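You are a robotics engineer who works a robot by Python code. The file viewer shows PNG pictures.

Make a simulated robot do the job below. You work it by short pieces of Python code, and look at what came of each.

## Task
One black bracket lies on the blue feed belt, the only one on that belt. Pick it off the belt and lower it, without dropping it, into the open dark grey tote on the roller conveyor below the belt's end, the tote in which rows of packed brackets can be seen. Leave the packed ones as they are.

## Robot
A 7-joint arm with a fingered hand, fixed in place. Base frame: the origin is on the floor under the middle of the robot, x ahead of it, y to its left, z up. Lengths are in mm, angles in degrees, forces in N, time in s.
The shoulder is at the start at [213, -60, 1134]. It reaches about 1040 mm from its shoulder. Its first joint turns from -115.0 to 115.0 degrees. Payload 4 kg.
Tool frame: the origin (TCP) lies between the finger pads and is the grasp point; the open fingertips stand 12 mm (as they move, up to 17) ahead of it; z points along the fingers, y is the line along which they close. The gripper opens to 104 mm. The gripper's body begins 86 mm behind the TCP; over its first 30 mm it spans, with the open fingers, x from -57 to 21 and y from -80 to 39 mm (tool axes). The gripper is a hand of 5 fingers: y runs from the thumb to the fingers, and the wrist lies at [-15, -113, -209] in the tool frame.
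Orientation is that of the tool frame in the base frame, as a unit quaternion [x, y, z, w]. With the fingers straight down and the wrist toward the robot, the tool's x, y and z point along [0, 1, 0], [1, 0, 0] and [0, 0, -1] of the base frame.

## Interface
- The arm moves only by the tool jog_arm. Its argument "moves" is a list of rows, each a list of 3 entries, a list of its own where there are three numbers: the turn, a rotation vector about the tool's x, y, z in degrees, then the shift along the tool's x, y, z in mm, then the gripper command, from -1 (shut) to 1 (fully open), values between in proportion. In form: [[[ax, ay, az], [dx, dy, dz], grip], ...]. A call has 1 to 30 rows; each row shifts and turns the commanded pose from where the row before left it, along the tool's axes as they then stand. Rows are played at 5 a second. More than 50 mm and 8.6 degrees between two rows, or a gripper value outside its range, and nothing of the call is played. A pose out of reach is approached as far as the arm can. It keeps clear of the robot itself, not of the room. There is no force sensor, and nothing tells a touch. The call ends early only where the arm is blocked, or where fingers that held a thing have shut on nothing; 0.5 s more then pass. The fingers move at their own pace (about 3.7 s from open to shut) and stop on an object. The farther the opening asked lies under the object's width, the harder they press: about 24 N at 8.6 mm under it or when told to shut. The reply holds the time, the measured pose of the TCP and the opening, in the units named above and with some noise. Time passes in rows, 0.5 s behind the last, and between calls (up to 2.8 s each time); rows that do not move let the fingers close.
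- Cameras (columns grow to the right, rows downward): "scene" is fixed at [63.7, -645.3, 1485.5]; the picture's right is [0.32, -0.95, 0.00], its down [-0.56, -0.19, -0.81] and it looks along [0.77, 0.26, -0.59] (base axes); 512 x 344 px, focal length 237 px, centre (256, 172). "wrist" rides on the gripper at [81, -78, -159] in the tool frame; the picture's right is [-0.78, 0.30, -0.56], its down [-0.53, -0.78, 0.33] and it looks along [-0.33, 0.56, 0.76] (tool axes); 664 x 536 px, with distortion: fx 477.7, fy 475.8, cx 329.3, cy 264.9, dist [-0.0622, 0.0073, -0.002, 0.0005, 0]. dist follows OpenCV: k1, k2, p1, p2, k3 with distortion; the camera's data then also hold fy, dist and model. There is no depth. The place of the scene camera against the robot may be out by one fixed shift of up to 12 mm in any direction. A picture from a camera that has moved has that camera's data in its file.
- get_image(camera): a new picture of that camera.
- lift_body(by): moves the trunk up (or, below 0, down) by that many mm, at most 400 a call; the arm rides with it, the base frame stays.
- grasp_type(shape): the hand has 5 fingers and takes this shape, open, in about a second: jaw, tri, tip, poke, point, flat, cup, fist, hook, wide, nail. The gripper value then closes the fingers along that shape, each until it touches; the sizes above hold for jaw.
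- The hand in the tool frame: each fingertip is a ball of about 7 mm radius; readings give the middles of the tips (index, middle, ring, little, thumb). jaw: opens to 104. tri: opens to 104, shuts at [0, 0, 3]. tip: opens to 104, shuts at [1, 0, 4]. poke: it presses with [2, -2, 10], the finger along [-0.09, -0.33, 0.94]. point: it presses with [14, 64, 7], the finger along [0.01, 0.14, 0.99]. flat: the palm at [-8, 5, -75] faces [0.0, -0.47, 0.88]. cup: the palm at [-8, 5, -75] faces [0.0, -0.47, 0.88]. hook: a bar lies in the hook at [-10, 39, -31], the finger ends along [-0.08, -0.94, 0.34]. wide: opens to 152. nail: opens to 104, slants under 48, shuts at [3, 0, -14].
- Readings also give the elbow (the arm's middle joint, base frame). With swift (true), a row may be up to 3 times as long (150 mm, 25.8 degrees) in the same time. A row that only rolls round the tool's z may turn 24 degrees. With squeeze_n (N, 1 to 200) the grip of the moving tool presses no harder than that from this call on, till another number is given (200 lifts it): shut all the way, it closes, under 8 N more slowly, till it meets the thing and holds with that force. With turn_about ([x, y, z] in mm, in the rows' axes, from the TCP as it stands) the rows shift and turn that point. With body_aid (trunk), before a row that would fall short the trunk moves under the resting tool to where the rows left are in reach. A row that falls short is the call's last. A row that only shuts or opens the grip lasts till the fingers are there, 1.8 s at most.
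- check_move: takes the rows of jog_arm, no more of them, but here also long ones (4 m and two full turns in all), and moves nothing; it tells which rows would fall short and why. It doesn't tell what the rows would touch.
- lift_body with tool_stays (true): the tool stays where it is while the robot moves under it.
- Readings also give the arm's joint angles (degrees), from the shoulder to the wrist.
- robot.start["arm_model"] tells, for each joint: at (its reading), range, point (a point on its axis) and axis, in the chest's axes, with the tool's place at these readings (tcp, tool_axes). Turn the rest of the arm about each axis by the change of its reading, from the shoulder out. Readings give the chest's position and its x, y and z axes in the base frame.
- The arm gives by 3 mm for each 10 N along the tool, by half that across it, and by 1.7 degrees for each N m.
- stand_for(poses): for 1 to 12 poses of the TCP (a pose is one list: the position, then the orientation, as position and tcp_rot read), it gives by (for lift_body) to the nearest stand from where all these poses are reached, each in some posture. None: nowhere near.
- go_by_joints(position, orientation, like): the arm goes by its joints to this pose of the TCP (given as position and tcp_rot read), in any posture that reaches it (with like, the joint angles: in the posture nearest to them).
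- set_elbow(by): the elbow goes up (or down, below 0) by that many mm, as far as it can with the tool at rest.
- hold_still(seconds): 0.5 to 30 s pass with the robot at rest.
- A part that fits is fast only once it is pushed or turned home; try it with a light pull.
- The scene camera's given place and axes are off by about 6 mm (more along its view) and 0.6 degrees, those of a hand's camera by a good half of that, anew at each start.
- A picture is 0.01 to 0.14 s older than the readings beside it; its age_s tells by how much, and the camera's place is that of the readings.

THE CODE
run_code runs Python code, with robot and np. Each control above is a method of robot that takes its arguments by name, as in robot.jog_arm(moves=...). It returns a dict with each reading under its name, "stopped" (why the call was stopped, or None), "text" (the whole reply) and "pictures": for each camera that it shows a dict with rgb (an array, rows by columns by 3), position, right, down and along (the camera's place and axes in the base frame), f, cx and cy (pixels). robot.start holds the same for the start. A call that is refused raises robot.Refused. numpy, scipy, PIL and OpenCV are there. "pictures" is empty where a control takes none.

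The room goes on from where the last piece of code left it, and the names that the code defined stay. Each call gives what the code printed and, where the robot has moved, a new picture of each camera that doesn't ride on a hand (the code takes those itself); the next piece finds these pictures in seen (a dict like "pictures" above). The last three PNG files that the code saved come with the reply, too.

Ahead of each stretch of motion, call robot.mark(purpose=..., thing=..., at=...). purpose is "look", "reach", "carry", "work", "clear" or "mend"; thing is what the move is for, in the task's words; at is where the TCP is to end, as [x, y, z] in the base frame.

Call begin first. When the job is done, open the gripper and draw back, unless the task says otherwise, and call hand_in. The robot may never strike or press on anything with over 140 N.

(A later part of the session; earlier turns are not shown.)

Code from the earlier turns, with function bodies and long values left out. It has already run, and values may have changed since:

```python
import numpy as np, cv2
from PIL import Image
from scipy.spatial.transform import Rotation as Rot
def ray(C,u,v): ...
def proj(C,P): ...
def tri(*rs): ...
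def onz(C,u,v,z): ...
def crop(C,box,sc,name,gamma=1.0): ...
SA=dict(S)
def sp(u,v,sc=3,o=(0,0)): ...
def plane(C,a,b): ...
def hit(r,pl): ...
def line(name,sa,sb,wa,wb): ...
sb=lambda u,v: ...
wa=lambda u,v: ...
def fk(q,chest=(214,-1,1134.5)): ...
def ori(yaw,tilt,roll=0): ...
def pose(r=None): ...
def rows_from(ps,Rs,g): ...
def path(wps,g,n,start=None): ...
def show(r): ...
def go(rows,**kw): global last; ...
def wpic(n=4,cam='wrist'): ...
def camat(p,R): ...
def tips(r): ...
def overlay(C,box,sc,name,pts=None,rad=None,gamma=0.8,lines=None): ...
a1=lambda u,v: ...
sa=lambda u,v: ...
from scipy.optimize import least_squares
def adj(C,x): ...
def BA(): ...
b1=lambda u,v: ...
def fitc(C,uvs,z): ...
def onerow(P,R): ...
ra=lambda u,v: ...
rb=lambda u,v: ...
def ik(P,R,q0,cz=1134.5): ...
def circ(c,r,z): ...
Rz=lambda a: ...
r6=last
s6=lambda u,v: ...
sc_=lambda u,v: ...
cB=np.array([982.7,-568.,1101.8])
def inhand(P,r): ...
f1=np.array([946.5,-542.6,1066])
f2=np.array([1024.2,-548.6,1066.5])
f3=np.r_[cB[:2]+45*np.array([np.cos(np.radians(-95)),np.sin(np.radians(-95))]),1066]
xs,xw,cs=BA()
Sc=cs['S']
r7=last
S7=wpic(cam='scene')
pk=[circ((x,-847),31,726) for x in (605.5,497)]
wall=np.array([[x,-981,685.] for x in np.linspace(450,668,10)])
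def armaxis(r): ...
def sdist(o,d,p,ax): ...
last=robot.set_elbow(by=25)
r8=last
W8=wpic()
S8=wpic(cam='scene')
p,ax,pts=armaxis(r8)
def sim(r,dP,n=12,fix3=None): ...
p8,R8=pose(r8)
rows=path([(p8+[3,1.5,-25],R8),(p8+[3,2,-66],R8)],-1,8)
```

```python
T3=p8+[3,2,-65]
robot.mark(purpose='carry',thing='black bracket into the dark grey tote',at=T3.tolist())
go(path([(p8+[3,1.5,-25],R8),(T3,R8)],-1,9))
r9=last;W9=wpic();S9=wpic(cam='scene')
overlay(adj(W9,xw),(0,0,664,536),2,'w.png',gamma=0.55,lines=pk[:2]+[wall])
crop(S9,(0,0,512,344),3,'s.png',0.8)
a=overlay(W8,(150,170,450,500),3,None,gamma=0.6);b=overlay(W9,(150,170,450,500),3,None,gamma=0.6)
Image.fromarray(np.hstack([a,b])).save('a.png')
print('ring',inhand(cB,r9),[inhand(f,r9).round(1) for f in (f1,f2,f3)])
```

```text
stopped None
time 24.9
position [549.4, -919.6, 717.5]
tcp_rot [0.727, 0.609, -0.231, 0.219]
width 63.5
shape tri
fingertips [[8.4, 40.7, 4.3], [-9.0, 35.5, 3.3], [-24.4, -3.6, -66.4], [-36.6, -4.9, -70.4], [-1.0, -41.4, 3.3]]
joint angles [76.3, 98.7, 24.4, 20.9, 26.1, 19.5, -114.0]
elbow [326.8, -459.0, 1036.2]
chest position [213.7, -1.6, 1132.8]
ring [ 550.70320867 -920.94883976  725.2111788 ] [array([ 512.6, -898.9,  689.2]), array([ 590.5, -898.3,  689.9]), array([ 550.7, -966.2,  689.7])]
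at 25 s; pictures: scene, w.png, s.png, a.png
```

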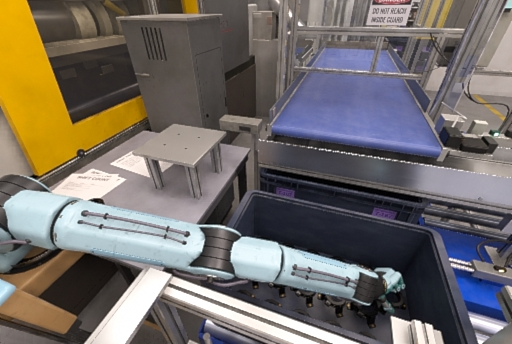

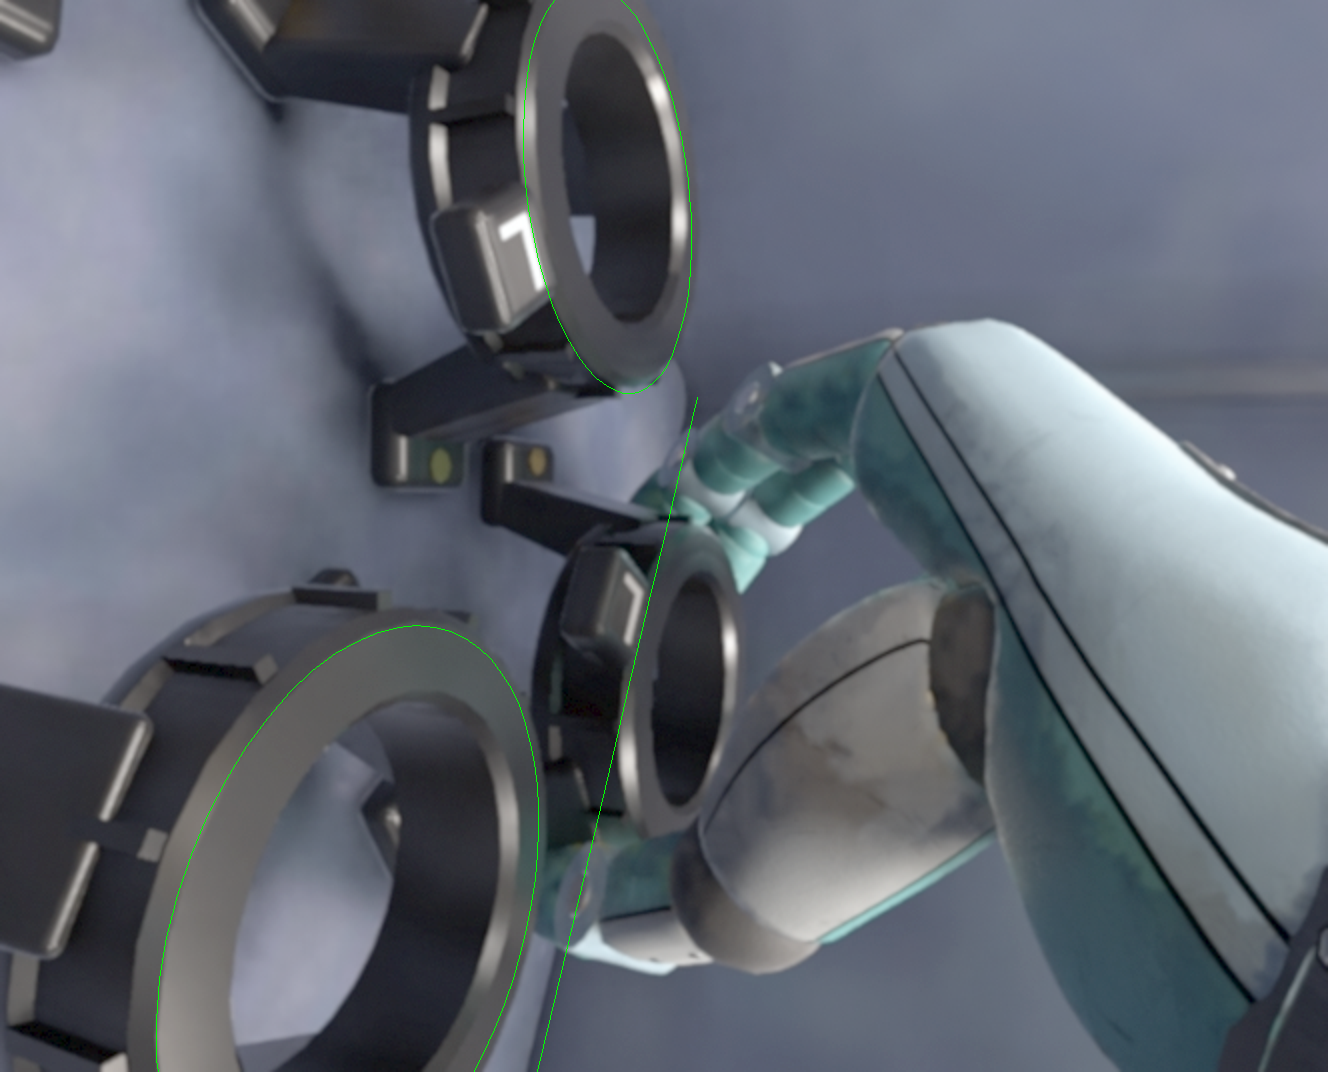

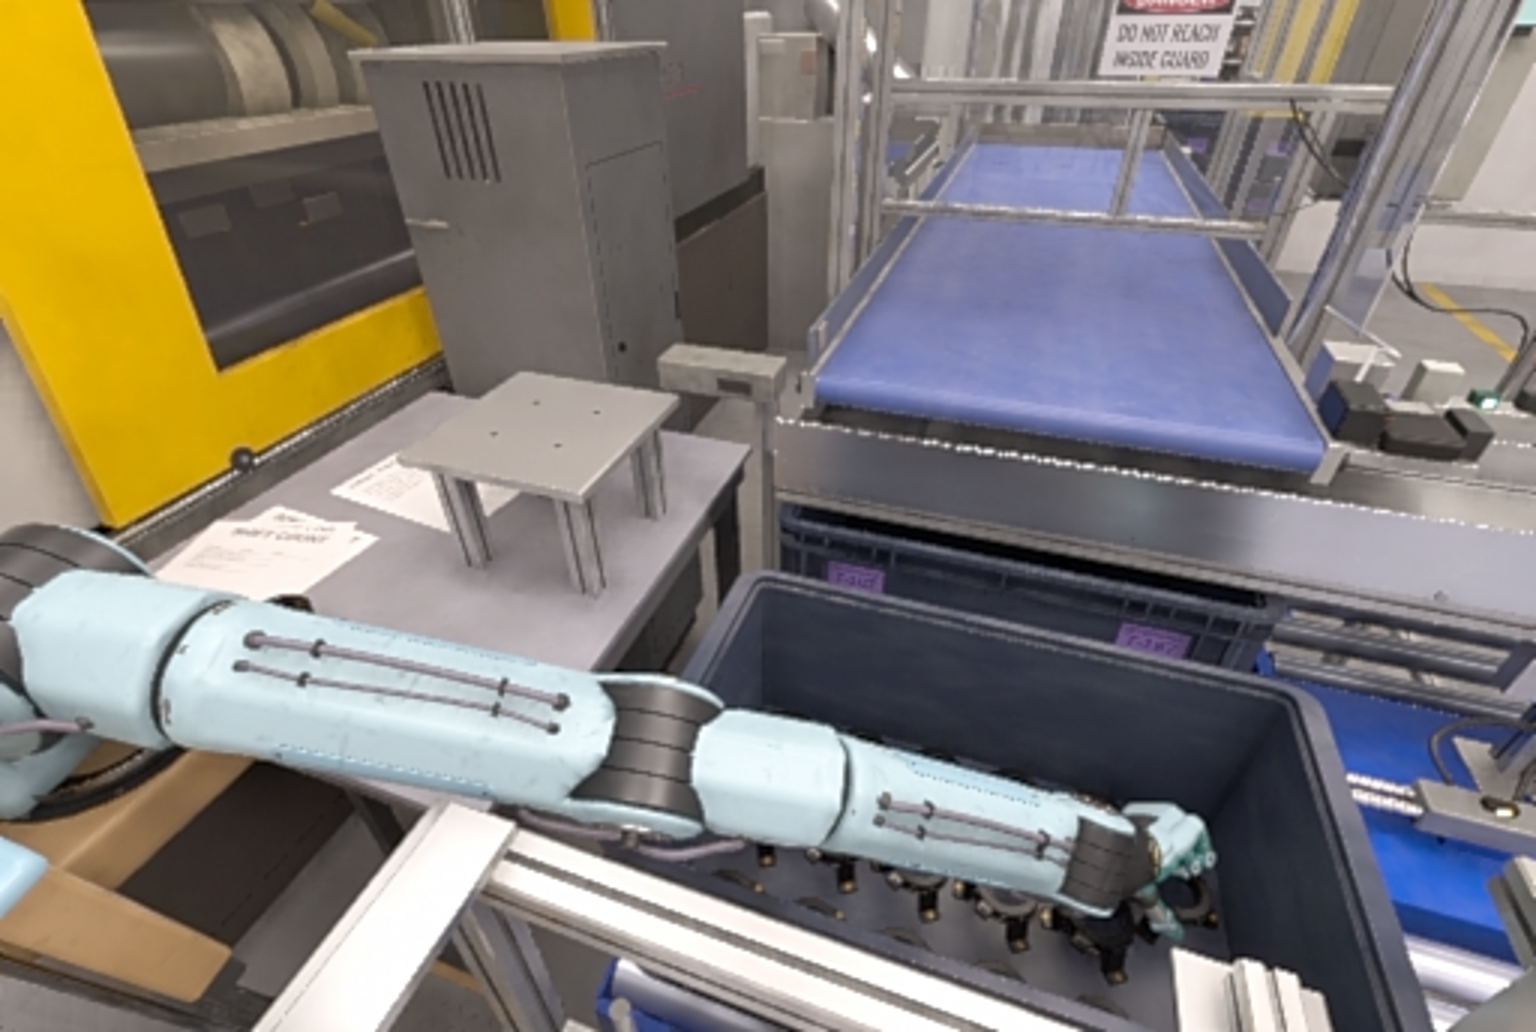

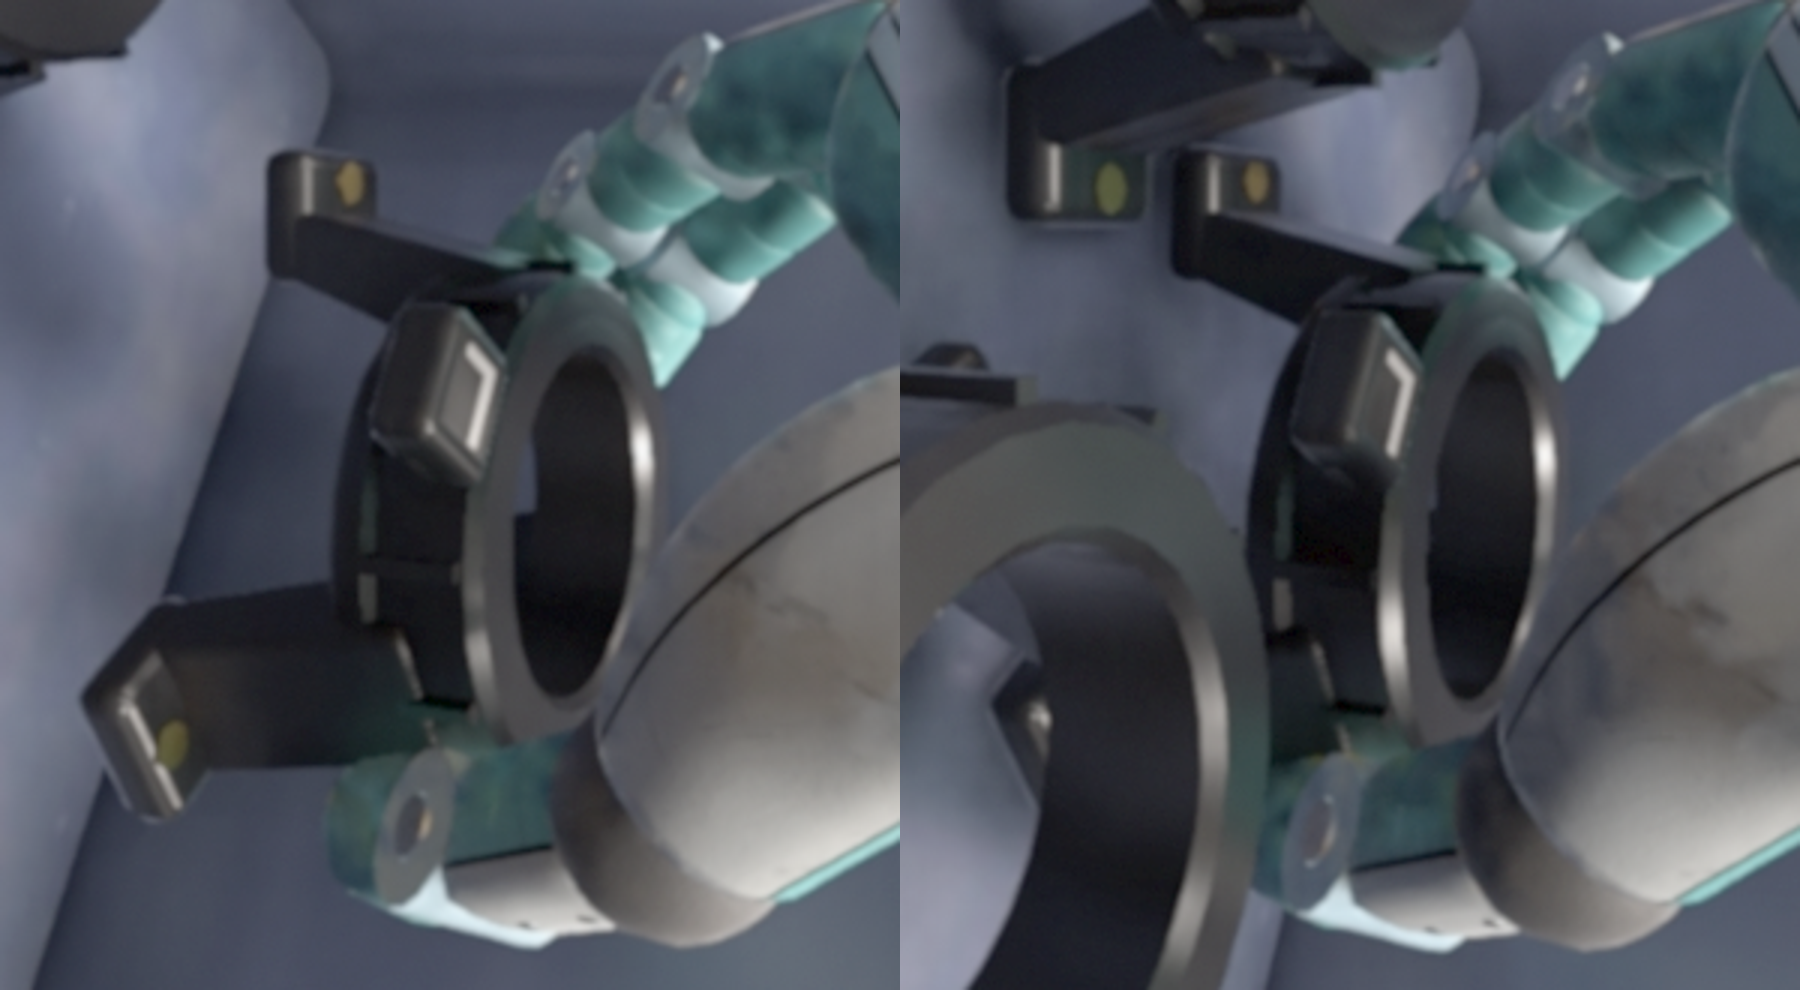

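```python
robot.mark(purpose='clear',thing='black bracket in the dark grey tote',at=r9['position'])
go([[[0,0,0],[0,0,0],0.6]])
r10=last;W10=wpic()
print(tips(r10).round())
overlay(adj(W10,xw),(0,0,664,536),2,'w.png',gamma=0.55,lines=pk[:2]+[circ((550.7,-921),31,726)])
for o in sim(r10,[15,25,170],10):print(o)
```

```text
stopped None
time 26.9
position [548.2, -918.7, 714.9]
tcp_rot [0.727, 0.61, -0.229, 0.219]
width 83.5
shape tri
fingertips [[8.1, 49.0, 4.3], [-9.4, 49.6, 4.3], [-24.9, -6.9, -56.0], [-35.8, -6.6, -62.4], [0.2, -49.6, 2.6]]
joint angles [76.3, 99.0, 24.4, 20.7, 26.0, 19.6, -114.0]
elbow [327.3, -455.5, 1032.5]
chest position [213.9, -1.9, 1132.7]
[[ 597. -923.  709.]
 [ 595. -937.  719.]
 [ 541. -904.  774.]
 [ 540. -909.  786.]
 [ 499. -912.  711.]]
([78.0, 94.0, 26.0, 29.0, 26.0, 16.0, -116.0], 13, [317.0, -469.0, 1064.0])
([79.0, 91.0, 27.0, 34.0, 26.0, 14.0, -116.0], 13, [310.0, -474.0, 1089.0])
([80.0, 88.0, 27.0, 39.0, 26.0, 13.0, -116.0], 19, [305.0, -477.0, 1110.0])
([80.0, 86.0, 27.0, 42.0, 27.0, 12.0, -116.0], 28, [302.0, -478.0, 1130.0])
([81.0, 83.0, 27.0, 45.0, 27.0, 11.0, -115.0], 38, [300.0, -478.0, 1148.0])
([81.0, 81.0, 26.0, 47.0, 27.0, 10.0, -115.0], 49, [298.0, -478.0, 1165.0])
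([81.0, 79.0, 26.0, 50.0, 27.0, 10.0, -114.0], 60, [297.0, -476.0, 1182.0])
([81.0, 76.0, 25.0, 51.0, 28.0, 10.0, -113.0], 71, [297.0, -474.0, 1198.0])
([81.0, 74.0, 24.0, 53.0, 28.0, 10.0, -112.0], 81, [298.0, -471.0, 1214.0])
([80.0, 72.0, 23.0, 55.0, 28.0, 11.0, -111.0], 92, [299.0, -468.0, 1229.0])
at 27 s; pictures: scene, w.png
```

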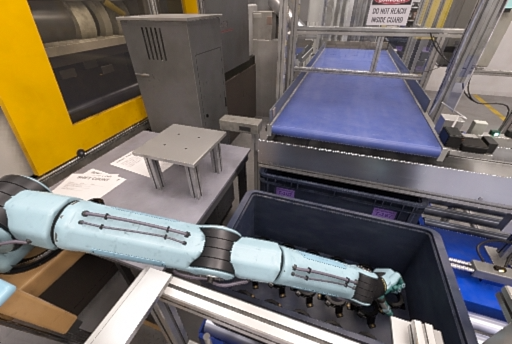

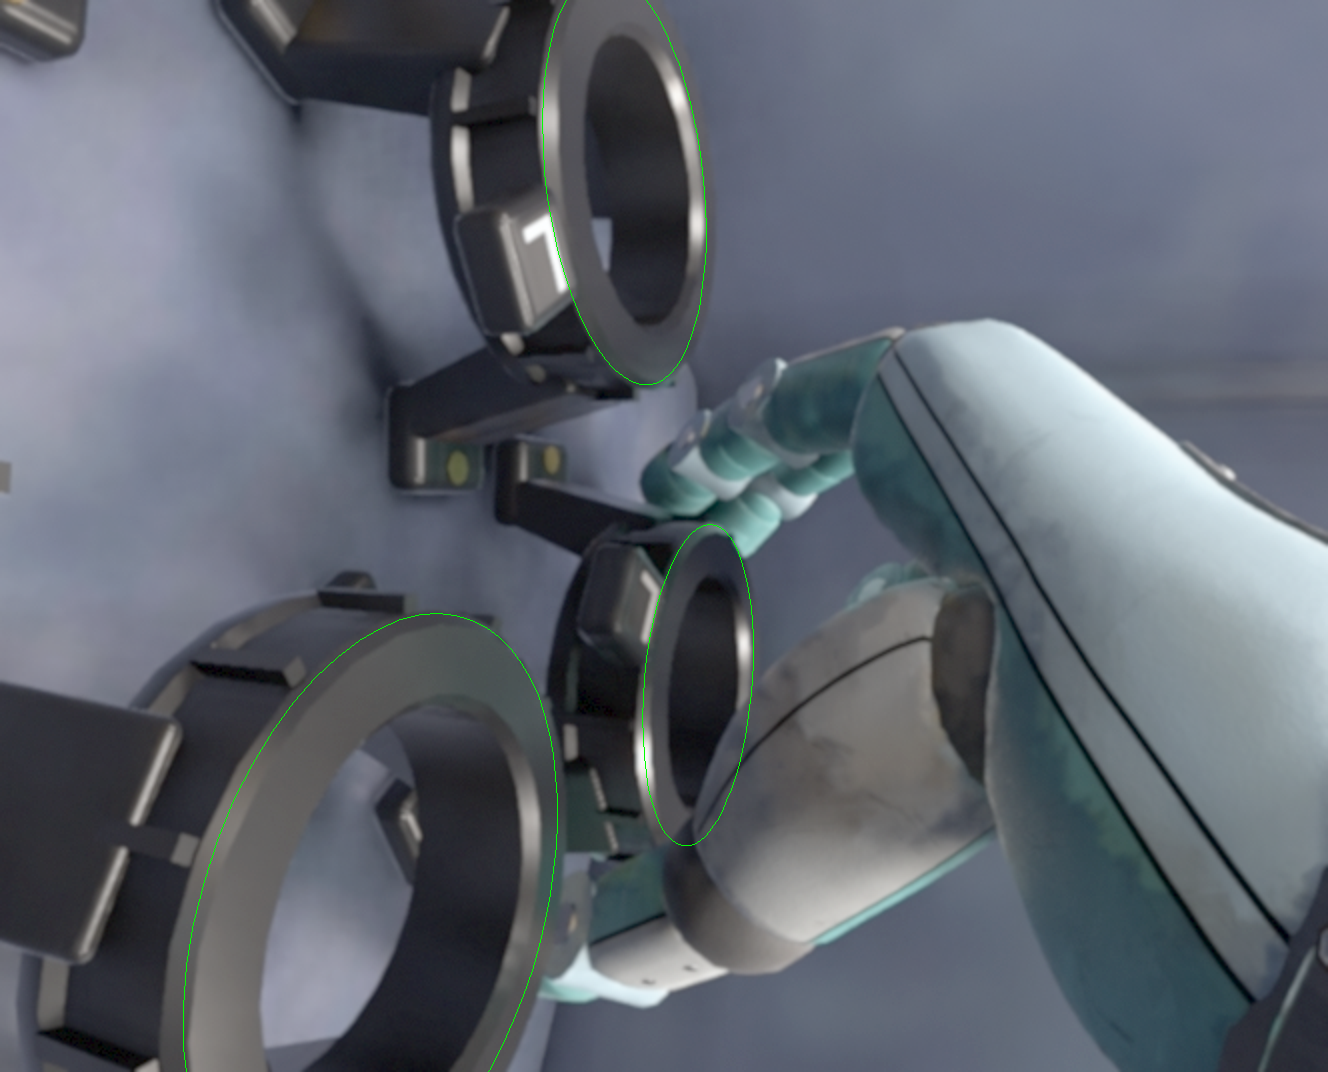

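```python
p10,R10=pose(r10)
END=np.array([600,-840,1080.])
n=16
g=[0.6]*5+[0.8]+[1]*(n-6)
rows=path([(p10+[2,0,45],R10),(p10+[16,20,190],R10),(END,R10)],g,n)
print(np.round([np.linalg.norm(r[1]) for r in rows],1))
ck=robot.check_move(moves=rows)['text'];print(ck)
if ck.startswith('every row'):
    robot.mark(purpose='clear',thing='dark grey tote',at=END.tolist())
    go(rows)
S11=wpic(6,cam='scene')
crop(S11,(0,0,512,344),3,'s.png',0.8)
a=overlay(SA,(220,225,450,344),6,None,gamma=0.55);b=overlay(S11,(220,225,450,344),6,None,gamma=0.55)
Image.fromarray(np.vstack([a,b])).save('a.png')
```

```text
[ 8.7 14.1 19.1 23.6 27.6 30.8 32.9 33.6 33.3 32.5 30.6 27.7 23.9 19.4
 14.3  8.8]
every row is in reach
fingertips at the last pose, as now bent (base frame): [[652.0, -843.0, 1073.0], [649.0, -856.0, 1083.0], [596.0, -824.0, 1139.0], [595.0, -828.0, 1151.0], [553.0, -833.0, 1075.0]]
stopped None
time 30.7
position [603.1, -839.3, 1079.1]
tcp_rot [0.727, 0.61, -0.229, 0.219]
width 103.3
shape tri
fingertips [[7.9, 58.5, 3.0], [-9.0, 58.4, 3.6], [-24.9, -6.9, -56.0], [-36.8, -7.6, -61.9], [0.5, -59.1, 2.3]]
joint angles [71.6, 50.3, 11.1, 65.3, 29.0, 17.6, -95.1]
elbow [333.4, -392.7, 1374.4]
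chest position [213.8, -1.7, 1133.0]
at 31 s; pictures: scene, s.png, a.png
```

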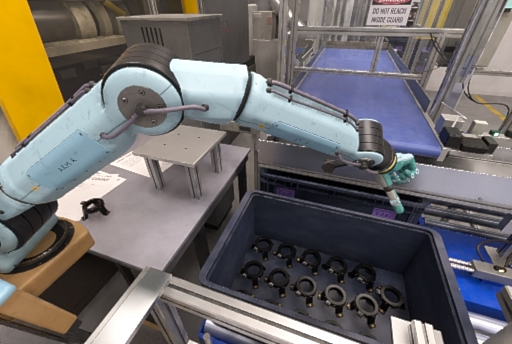

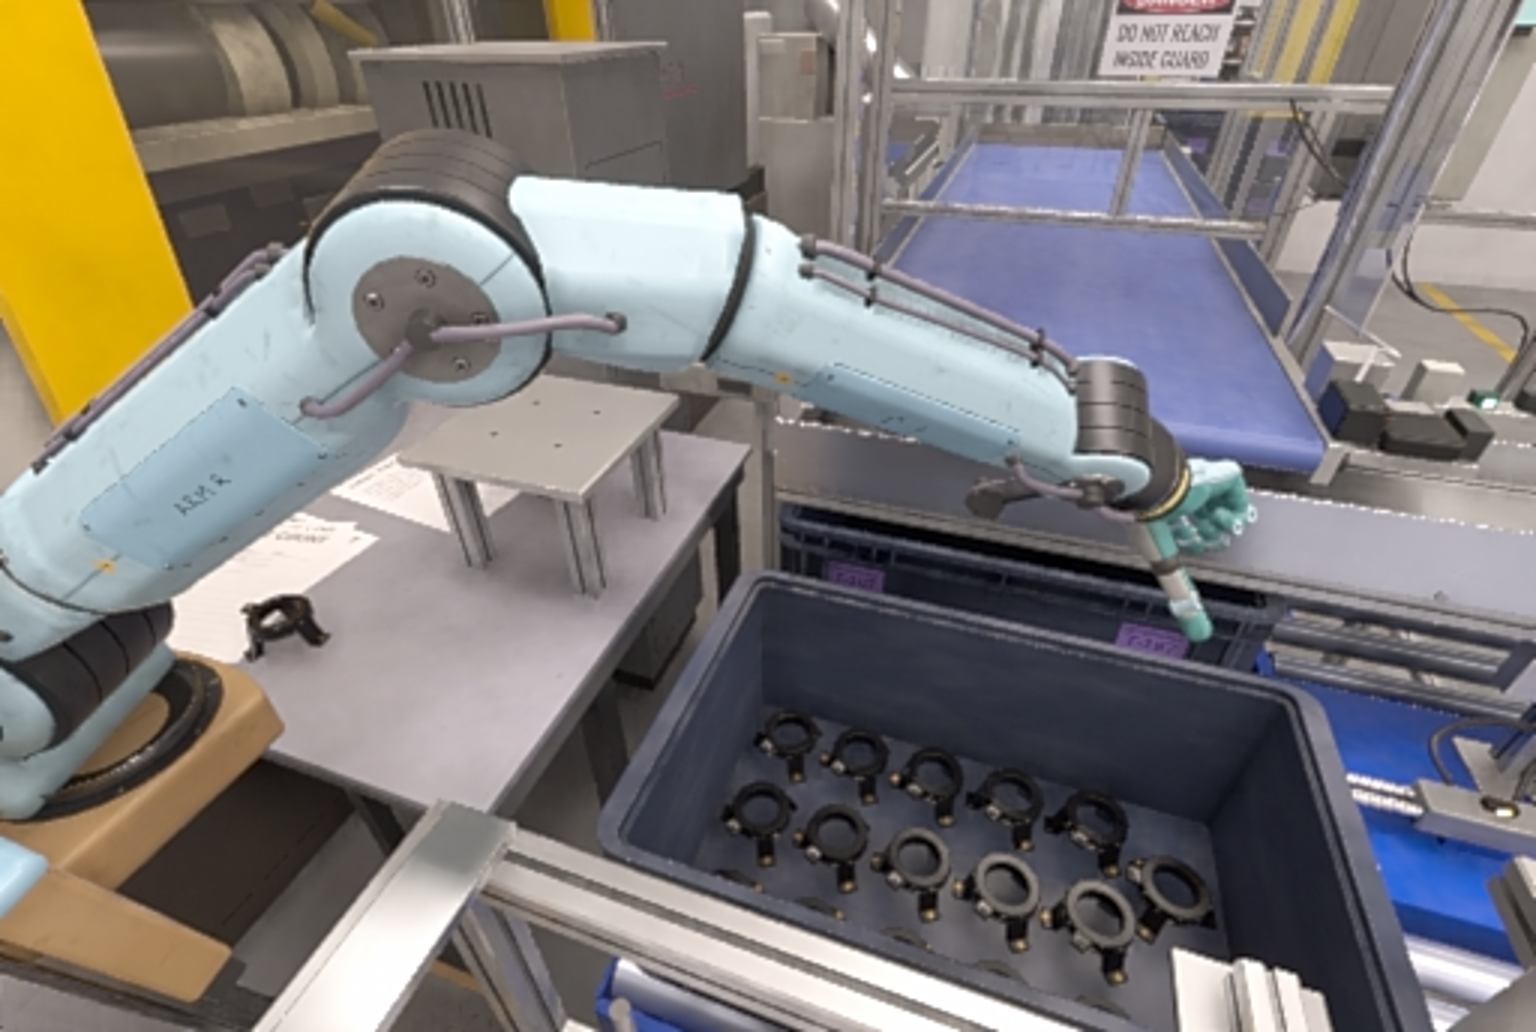

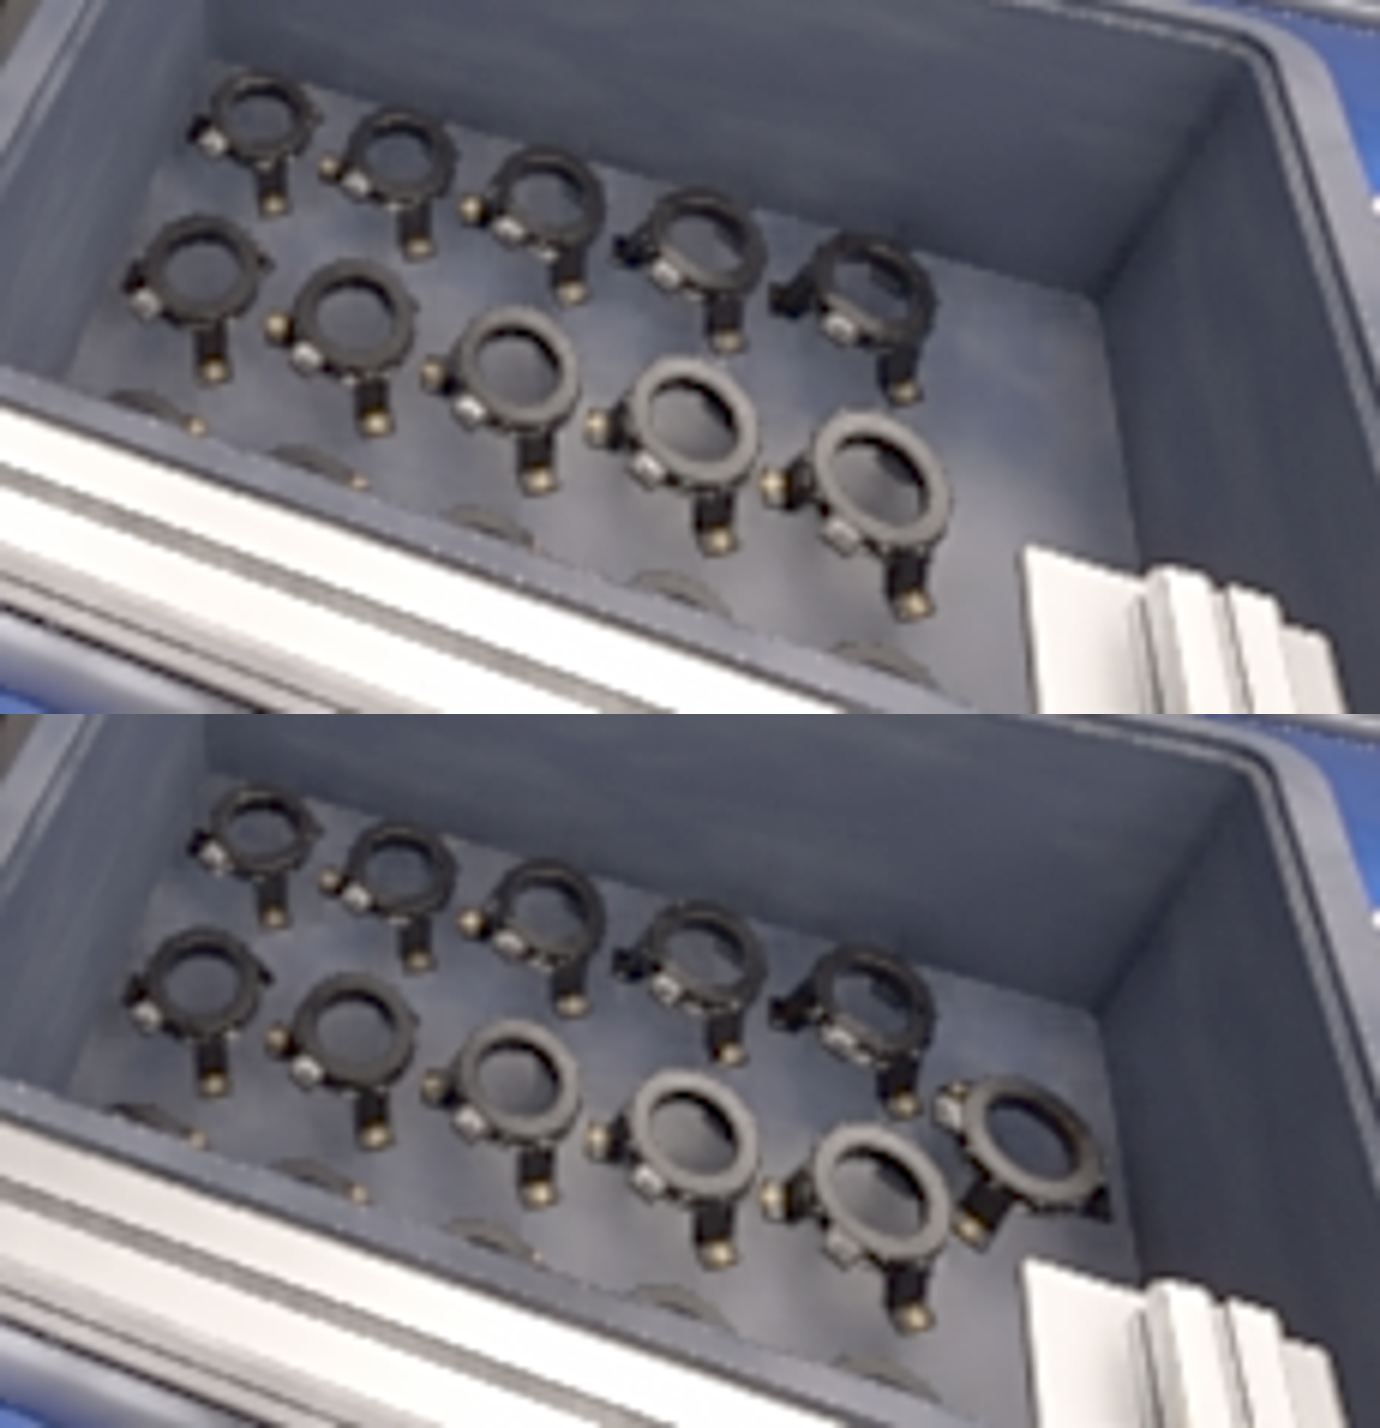

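Request:
hand_in()

```text
Handed in.
```

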